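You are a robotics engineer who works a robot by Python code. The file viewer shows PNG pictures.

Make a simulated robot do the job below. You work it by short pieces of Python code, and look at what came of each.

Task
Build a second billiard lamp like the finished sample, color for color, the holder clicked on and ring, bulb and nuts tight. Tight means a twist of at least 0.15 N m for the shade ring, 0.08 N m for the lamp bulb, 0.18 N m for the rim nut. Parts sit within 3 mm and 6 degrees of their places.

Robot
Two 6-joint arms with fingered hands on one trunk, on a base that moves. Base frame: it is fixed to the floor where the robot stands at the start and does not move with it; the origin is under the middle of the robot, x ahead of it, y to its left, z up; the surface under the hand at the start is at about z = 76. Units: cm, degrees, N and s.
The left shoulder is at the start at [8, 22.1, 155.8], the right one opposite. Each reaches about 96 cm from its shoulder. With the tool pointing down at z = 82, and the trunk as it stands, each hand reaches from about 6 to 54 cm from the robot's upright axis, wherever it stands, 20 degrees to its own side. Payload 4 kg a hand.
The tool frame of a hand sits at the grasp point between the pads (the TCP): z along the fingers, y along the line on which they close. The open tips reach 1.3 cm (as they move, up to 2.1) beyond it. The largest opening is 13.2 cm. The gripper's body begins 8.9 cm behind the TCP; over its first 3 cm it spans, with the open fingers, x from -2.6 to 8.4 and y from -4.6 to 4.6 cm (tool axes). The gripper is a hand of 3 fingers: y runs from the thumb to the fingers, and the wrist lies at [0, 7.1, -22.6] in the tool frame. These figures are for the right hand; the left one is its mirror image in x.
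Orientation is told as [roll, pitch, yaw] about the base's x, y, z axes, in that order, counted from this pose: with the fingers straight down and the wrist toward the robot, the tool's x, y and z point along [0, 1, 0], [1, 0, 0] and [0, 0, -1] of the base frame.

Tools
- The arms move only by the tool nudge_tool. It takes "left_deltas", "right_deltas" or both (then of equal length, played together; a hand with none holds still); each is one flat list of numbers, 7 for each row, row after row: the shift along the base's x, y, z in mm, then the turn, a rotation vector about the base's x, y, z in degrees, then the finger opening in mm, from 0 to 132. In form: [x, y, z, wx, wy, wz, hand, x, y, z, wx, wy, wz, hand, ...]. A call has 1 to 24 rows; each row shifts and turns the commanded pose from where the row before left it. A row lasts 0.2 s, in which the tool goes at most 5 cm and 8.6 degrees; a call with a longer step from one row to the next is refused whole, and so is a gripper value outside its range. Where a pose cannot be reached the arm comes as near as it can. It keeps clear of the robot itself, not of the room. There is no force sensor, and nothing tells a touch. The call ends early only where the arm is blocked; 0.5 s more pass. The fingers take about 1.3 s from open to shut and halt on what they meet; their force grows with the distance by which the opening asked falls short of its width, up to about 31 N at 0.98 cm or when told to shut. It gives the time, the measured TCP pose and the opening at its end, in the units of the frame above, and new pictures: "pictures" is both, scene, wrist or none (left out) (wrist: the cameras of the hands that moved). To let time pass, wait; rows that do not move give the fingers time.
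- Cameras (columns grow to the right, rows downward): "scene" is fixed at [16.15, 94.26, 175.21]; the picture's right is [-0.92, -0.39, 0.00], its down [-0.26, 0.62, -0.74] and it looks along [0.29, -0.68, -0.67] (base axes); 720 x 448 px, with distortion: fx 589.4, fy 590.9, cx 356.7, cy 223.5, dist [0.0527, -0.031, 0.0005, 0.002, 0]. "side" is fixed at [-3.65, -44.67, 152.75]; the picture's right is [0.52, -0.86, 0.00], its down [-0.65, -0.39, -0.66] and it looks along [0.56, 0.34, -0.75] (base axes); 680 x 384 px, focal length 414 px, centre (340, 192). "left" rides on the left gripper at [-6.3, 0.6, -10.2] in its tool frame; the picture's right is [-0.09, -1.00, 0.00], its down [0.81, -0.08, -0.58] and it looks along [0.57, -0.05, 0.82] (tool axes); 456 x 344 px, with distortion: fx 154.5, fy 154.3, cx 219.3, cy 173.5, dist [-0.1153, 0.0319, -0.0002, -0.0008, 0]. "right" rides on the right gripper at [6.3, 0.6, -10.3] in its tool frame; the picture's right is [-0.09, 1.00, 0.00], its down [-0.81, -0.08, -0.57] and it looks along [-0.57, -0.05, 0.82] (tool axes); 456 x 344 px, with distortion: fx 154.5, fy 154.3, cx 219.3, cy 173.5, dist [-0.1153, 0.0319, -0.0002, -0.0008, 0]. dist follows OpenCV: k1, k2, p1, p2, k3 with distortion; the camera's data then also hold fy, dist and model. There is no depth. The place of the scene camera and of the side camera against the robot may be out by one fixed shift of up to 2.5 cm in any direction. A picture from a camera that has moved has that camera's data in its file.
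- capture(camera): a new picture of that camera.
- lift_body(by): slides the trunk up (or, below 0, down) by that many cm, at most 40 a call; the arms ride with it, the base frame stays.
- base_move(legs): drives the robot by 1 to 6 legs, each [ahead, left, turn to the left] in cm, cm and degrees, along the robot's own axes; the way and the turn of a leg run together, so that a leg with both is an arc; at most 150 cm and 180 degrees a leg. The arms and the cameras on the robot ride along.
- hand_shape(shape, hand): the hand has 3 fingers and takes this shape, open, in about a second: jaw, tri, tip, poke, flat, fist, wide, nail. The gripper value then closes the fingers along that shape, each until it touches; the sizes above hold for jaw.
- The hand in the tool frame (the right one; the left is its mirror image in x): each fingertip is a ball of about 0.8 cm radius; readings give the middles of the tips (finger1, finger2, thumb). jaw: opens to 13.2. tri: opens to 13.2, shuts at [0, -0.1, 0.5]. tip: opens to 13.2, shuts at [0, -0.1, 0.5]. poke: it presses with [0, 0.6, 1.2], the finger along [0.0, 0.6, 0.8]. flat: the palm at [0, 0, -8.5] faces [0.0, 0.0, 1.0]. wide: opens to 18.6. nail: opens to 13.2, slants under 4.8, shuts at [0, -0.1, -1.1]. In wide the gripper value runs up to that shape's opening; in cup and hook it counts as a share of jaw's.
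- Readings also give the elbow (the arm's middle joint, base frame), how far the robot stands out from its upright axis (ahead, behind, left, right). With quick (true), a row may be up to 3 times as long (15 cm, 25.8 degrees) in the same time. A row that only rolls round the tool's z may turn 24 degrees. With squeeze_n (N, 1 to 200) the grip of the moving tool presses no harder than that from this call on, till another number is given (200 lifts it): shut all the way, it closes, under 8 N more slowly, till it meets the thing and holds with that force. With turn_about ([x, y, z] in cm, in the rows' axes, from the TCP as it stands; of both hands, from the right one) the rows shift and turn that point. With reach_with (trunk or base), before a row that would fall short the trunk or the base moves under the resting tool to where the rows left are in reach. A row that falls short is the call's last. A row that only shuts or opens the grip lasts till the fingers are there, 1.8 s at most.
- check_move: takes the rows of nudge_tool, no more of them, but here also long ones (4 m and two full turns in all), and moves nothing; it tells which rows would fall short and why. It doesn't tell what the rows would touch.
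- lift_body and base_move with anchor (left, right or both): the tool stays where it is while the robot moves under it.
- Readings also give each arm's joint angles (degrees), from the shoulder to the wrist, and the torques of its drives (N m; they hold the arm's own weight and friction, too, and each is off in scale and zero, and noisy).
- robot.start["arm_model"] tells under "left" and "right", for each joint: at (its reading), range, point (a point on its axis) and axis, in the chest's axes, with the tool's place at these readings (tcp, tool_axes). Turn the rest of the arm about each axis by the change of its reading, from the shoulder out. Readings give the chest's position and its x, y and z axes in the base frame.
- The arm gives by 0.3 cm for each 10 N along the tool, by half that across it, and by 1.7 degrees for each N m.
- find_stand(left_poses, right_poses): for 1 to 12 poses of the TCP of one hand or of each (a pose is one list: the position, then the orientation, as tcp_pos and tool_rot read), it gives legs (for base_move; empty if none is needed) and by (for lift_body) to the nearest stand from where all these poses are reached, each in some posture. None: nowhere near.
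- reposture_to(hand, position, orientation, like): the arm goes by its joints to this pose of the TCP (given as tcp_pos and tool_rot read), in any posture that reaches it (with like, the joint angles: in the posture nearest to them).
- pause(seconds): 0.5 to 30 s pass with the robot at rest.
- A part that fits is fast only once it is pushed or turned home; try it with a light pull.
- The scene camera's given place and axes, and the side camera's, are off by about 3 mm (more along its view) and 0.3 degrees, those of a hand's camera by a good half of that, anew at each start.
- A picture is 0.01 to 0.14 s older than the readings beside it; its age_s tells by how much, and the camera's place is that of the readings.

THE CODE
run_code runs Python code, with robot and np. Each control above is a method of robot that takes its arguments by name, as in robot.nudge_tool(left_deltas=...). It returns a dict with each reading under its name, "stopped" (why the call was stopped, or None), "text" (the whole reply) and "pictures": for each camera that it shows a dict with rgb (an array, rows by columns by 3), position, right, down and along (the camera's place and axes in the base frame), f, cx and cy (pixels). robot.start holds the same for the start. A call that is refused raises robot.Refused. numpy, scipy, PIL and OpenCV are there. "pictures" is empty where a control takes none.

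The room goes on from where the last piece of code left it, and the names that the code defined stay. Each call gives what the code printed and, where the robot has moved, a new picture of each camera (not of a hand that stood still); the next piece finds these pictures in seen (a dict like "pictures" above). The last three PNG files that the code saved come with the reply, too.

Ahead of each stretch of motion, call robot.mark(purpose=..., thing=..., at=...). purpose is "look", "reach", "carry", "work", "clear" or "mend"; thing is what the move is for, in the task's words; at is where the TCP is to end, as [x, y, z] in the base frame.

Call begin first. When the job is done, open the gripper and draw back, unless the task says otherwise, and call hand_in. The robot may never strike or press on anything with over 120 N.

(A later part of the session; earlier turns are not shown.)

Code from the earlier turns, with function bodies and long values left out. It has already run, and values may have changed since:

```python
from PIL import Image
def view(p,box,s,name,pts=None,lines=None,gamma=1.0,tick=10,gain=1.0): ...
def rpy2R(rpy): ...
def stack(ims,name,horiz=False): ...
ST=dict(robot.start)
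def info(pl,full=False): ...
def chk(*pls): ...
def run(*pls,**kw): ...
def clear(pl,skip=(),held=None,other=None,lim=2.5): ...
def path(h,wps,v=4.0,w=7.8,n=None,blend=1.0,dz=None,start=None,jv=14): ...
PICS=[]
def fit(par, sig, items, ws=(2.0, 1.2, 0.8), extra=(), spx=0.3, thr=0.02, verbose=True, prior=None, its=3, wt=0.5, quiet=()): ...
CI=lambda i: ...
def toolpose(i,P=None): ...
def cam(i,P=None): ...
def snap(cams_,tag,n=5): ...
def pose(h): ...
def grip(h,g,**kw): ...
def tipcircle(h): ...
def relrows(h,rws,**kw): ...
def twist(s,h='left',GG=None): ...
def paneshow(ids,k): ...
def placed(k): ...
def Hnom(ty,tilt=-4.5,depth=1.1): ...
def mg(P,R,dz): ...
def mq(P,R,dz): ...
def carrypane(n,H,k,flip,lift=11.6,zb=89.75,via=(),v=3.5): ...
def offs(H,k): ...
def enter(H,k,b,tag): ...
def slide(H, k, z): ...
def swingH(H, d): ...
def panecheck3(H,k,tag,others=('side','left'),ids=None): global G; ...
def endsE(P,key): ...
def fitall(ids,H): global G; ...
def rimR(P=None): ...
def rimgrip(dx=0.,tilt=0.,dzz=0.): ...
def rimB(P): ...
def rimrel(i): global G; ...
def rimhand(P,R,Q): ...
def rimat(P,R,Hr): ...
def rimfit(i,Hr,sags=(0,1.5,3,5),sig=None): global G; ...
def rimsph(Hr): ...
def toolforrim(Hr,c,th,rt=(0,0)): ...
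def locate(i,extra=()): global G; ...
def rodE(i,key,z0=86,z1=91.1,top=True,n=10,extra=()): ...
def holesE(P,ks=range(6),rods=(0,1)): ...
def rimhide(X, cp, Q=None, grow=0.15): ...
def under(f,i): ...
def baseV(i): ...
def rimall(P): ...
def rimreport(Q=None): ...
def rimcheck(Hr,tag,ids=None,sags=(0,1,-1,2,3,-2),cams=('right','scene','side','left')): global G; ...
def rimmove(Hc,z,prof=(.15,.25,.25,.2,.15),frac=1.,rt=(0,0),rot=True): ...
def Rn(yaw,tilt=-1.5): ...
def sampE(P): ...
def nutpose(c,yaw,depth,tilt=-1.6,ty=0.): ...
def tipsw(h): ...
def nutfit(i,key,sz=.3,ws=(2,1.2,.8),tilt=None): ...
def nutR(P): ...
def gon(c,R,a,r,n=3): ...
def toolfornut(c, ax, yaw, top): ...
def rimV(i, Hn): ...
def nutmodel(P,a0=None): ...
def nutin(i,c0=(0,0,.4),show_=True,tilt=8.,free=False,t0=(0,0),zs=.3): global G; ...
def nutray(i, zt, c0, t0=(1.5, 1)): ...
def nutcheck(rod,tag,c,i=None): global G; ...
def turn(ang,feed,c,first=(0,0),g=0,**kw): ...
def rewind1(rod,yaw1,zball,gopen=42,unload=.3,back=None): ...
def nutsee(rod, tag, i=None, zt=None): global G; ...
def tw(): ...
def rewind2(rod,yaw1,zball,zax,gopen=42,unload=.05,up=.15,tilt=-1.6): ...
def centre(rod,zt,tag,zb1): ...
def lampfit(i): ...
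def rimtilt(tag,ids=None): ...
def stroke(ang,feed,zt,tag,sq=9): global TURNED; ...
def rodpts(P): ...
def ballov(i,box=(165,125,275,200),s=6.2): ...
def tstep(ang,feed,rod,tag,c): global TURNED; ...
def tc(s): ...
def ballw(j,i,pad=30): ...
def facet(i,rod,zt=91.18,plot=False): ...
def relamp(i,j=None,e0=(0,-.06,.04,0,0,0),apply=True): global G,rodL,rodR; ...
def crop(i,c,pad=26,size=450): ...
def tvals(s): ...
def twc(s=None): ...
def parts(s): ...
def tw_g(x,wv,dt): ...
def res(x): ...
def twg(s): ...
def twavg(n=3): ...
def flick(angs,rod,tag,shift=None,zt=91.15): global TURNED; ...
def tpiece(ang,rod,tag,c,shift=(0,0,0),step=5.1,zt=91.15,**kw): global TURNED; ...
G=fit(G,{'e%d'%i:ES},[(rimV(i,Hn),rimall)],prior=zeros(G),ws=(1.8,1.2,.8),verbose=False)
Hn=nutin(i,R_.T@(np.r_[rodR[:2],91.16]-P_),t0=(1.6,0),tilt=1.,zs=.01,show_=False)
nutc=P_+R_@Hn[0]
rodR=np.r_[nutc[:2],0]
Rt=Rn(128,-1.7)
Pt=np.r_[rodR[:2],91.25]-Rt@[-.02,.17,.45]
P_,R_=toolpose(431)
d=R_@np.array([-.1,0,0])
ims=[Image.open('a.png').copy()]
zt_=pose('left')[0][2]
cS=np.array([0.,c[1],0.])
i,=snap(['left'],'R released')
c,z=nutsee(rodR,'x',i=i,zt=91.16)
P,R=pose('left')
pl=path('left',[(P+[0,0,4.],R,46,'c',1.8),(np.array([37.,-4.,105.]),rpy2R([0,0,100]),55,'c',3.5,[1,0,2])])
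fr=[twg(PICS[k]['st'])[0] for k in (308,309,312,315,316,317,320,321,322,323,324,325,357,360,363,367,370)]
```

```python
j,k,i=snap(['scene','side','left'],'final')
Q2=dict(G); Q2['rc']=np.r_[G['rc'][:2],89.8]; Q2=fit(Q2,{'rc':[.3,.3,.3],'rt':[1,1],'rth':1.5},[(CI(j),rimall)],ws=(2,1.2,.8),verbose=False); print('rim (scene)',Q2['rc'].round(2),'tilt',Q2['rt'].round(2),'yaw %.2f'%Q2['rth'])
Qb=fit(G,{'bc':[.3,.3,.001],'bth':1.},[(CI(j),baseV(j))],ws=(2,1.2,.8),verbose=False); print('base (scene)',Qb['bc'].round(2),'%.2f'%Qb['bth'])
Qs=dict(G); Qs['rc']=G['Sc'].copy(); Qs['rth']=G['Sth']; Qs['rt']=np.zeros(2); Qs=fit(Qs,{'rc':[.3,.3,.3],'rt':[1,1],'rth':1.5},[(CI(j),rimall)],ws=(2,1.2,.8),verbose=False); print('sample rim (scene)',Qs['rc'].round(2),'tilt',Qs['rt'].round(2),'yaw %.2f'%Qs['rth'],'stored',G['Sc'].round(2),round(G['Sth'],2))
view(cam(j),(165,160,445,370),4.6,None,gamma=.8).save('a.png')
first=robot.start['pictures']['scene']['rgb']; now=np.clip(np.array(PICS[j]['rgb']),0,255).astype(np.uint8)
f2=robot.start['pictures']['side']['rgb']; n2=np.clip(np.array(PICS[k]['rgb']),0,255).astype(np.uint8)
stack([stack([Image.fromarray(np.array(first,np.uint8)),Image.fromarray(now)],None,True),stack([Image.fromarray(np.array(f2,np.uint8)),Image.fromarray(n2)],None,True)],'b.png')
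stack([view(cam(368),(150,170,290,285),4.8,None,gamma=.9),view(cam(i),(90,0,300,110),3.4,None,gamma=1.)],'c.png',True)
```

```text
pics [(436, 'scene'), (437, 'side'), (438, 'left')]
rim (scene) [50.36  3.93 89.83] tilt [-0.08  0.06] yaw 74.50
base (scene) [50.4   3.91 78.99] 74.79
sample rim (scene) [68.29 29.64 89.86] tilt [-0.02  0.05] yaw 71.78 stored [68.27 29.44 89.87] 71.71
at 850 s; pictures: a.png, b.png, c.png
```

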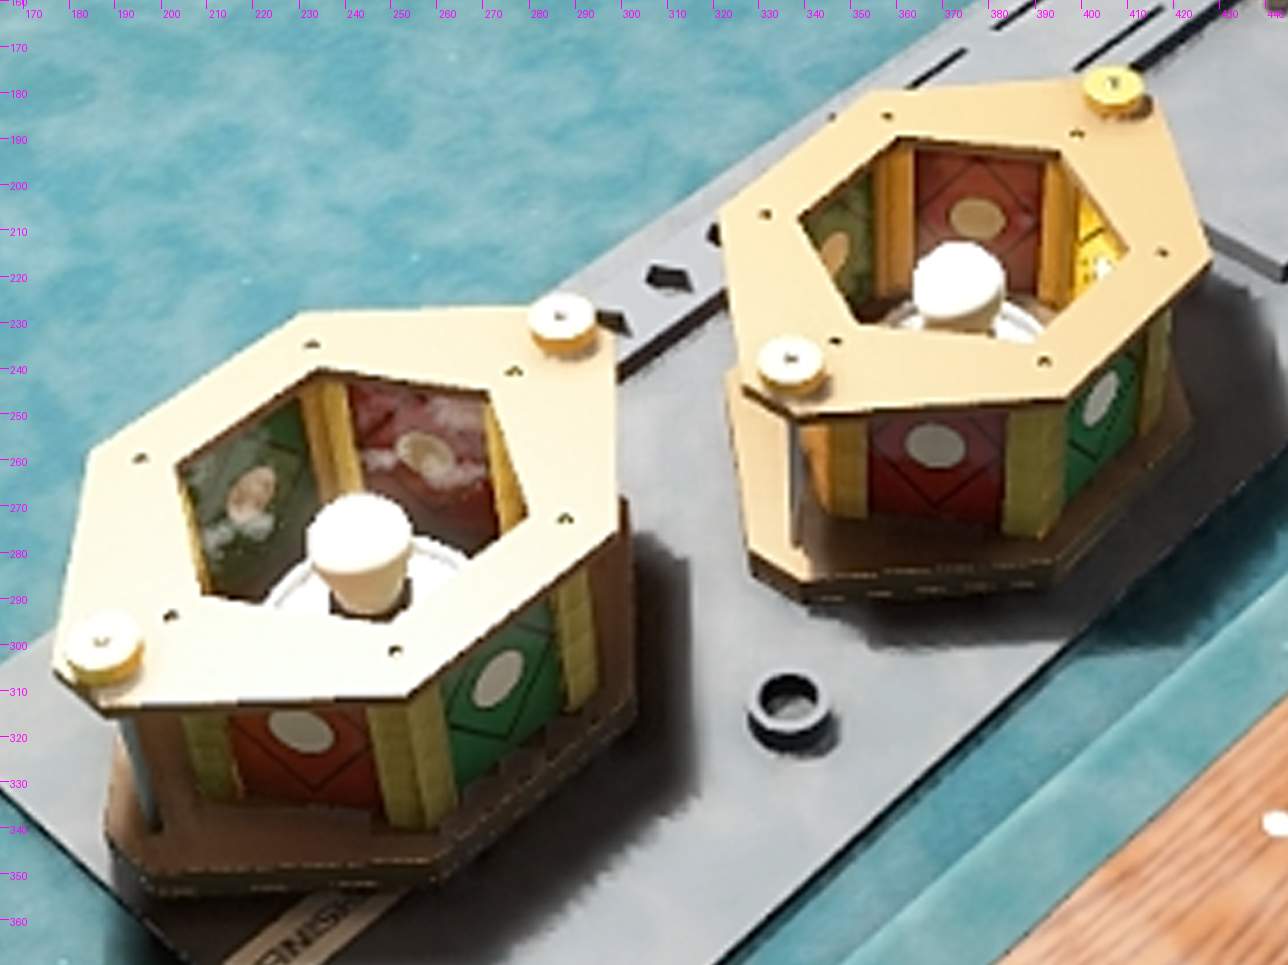

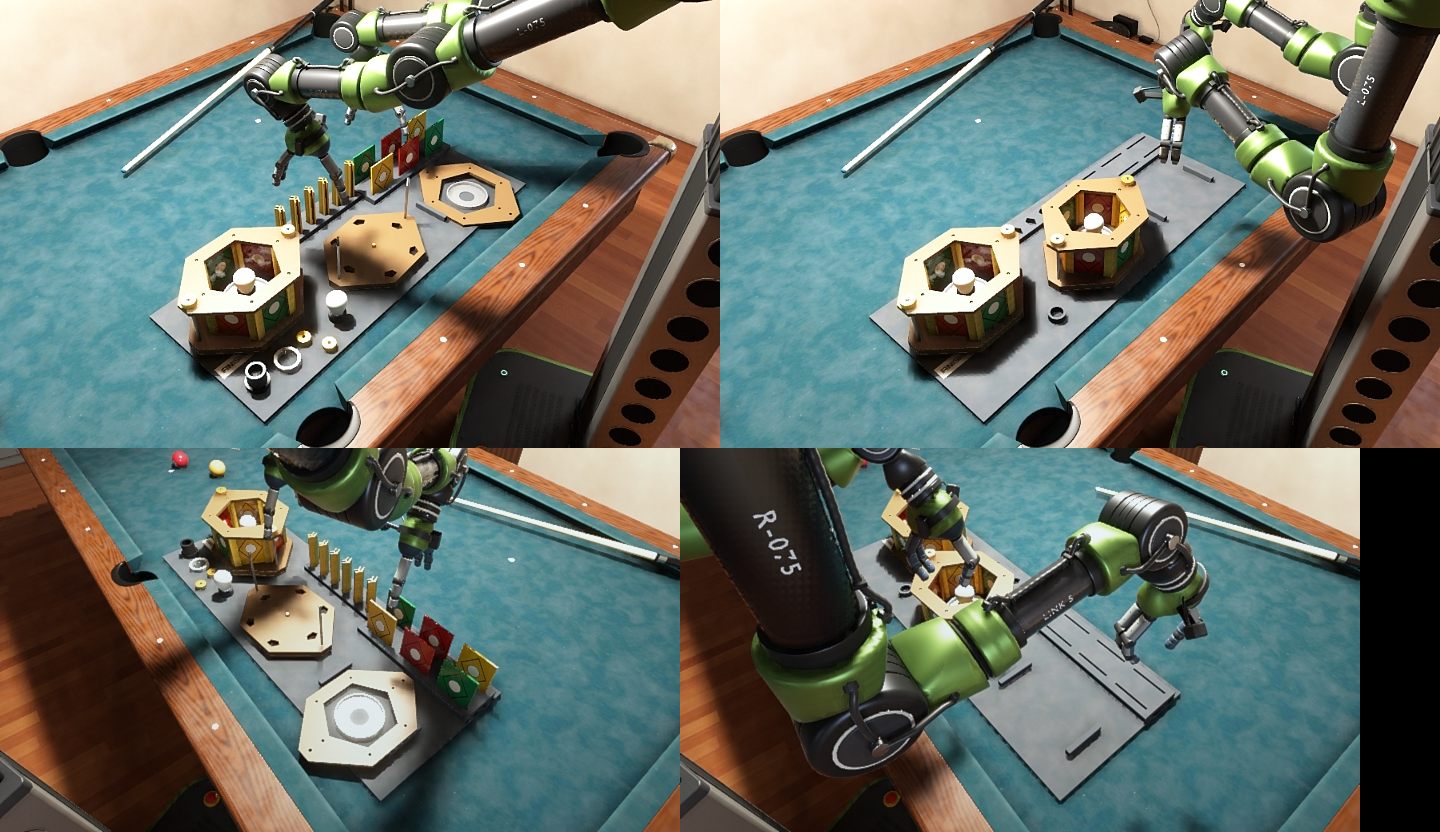

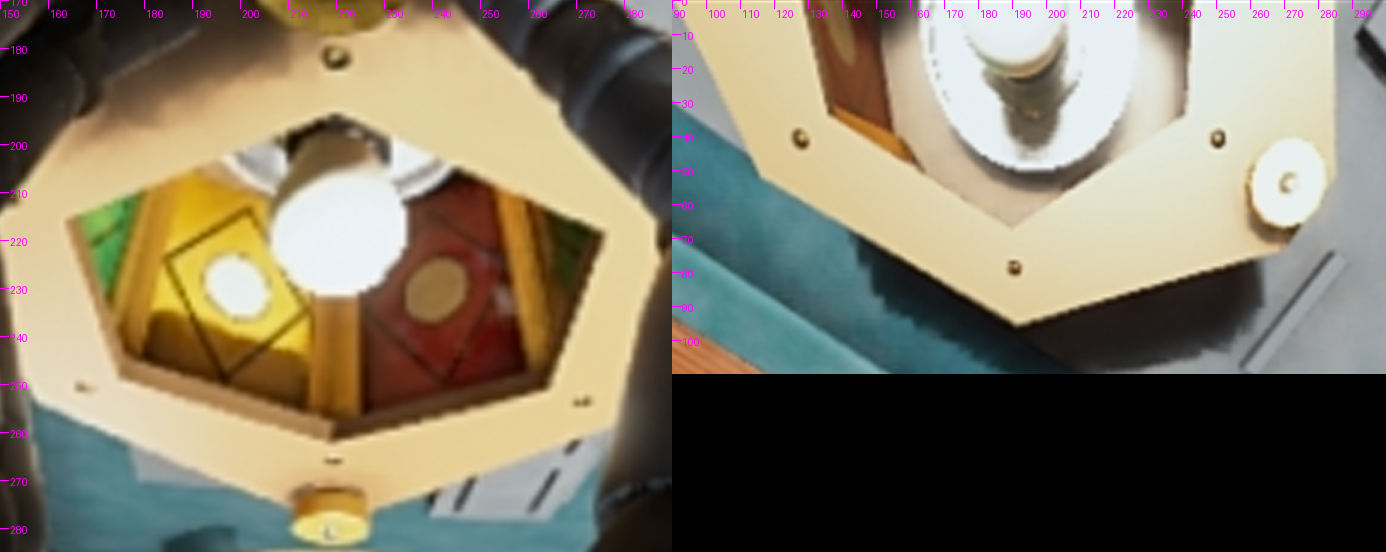

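```python
j0=[n for n,p in enumerate(PICS) if p['cam']=='scene'][0]
for n in (j0,348,j):
    Qs=dict(G); Qs['rc']=np.array([68.28,29.55,89.86]); Qs['rth']=G['Sth']; Qs['rt']=np.zeros(2); Qs=fit(Qs,{'rc':[.3,.3,.01],'rth':1.5},[(CI(n),rimall)],ws=(2,1.2,.8),verbose=False); print(n,'sample',Qs['rc'].round(2),'%.2f'%Qs['rth'])
Qb=fit(G,{'bc':[.4,.4,.001],'bth':1.5},[(CI(j0),baseV(j0))],ws=(3,2,1.2,.8),verbose=False); print('base at start',Qb['bc'].round(2),'%.2f'%Qb['bth'])
print(ST['left_tcp_pos'],ST['left_width'],ST['right_tcp_pos'],ST['right_width'])
```

```text
0 sample [68.21 29.55 89.86] 71.88
348 sample [68.23 29.54 89.86] 71.88
436 sample [68.28 29.64 89.86] 71.81
base at start [50.3   3.86 78.99] 74.78
[37.08, -4.05, 105.1] 5.45 [42.04, -39.96, 102.57] 5.13
at 850 s; pictures: none, as the robot has not moved
```

Request:
hand_in()

```text
Handed in.
```

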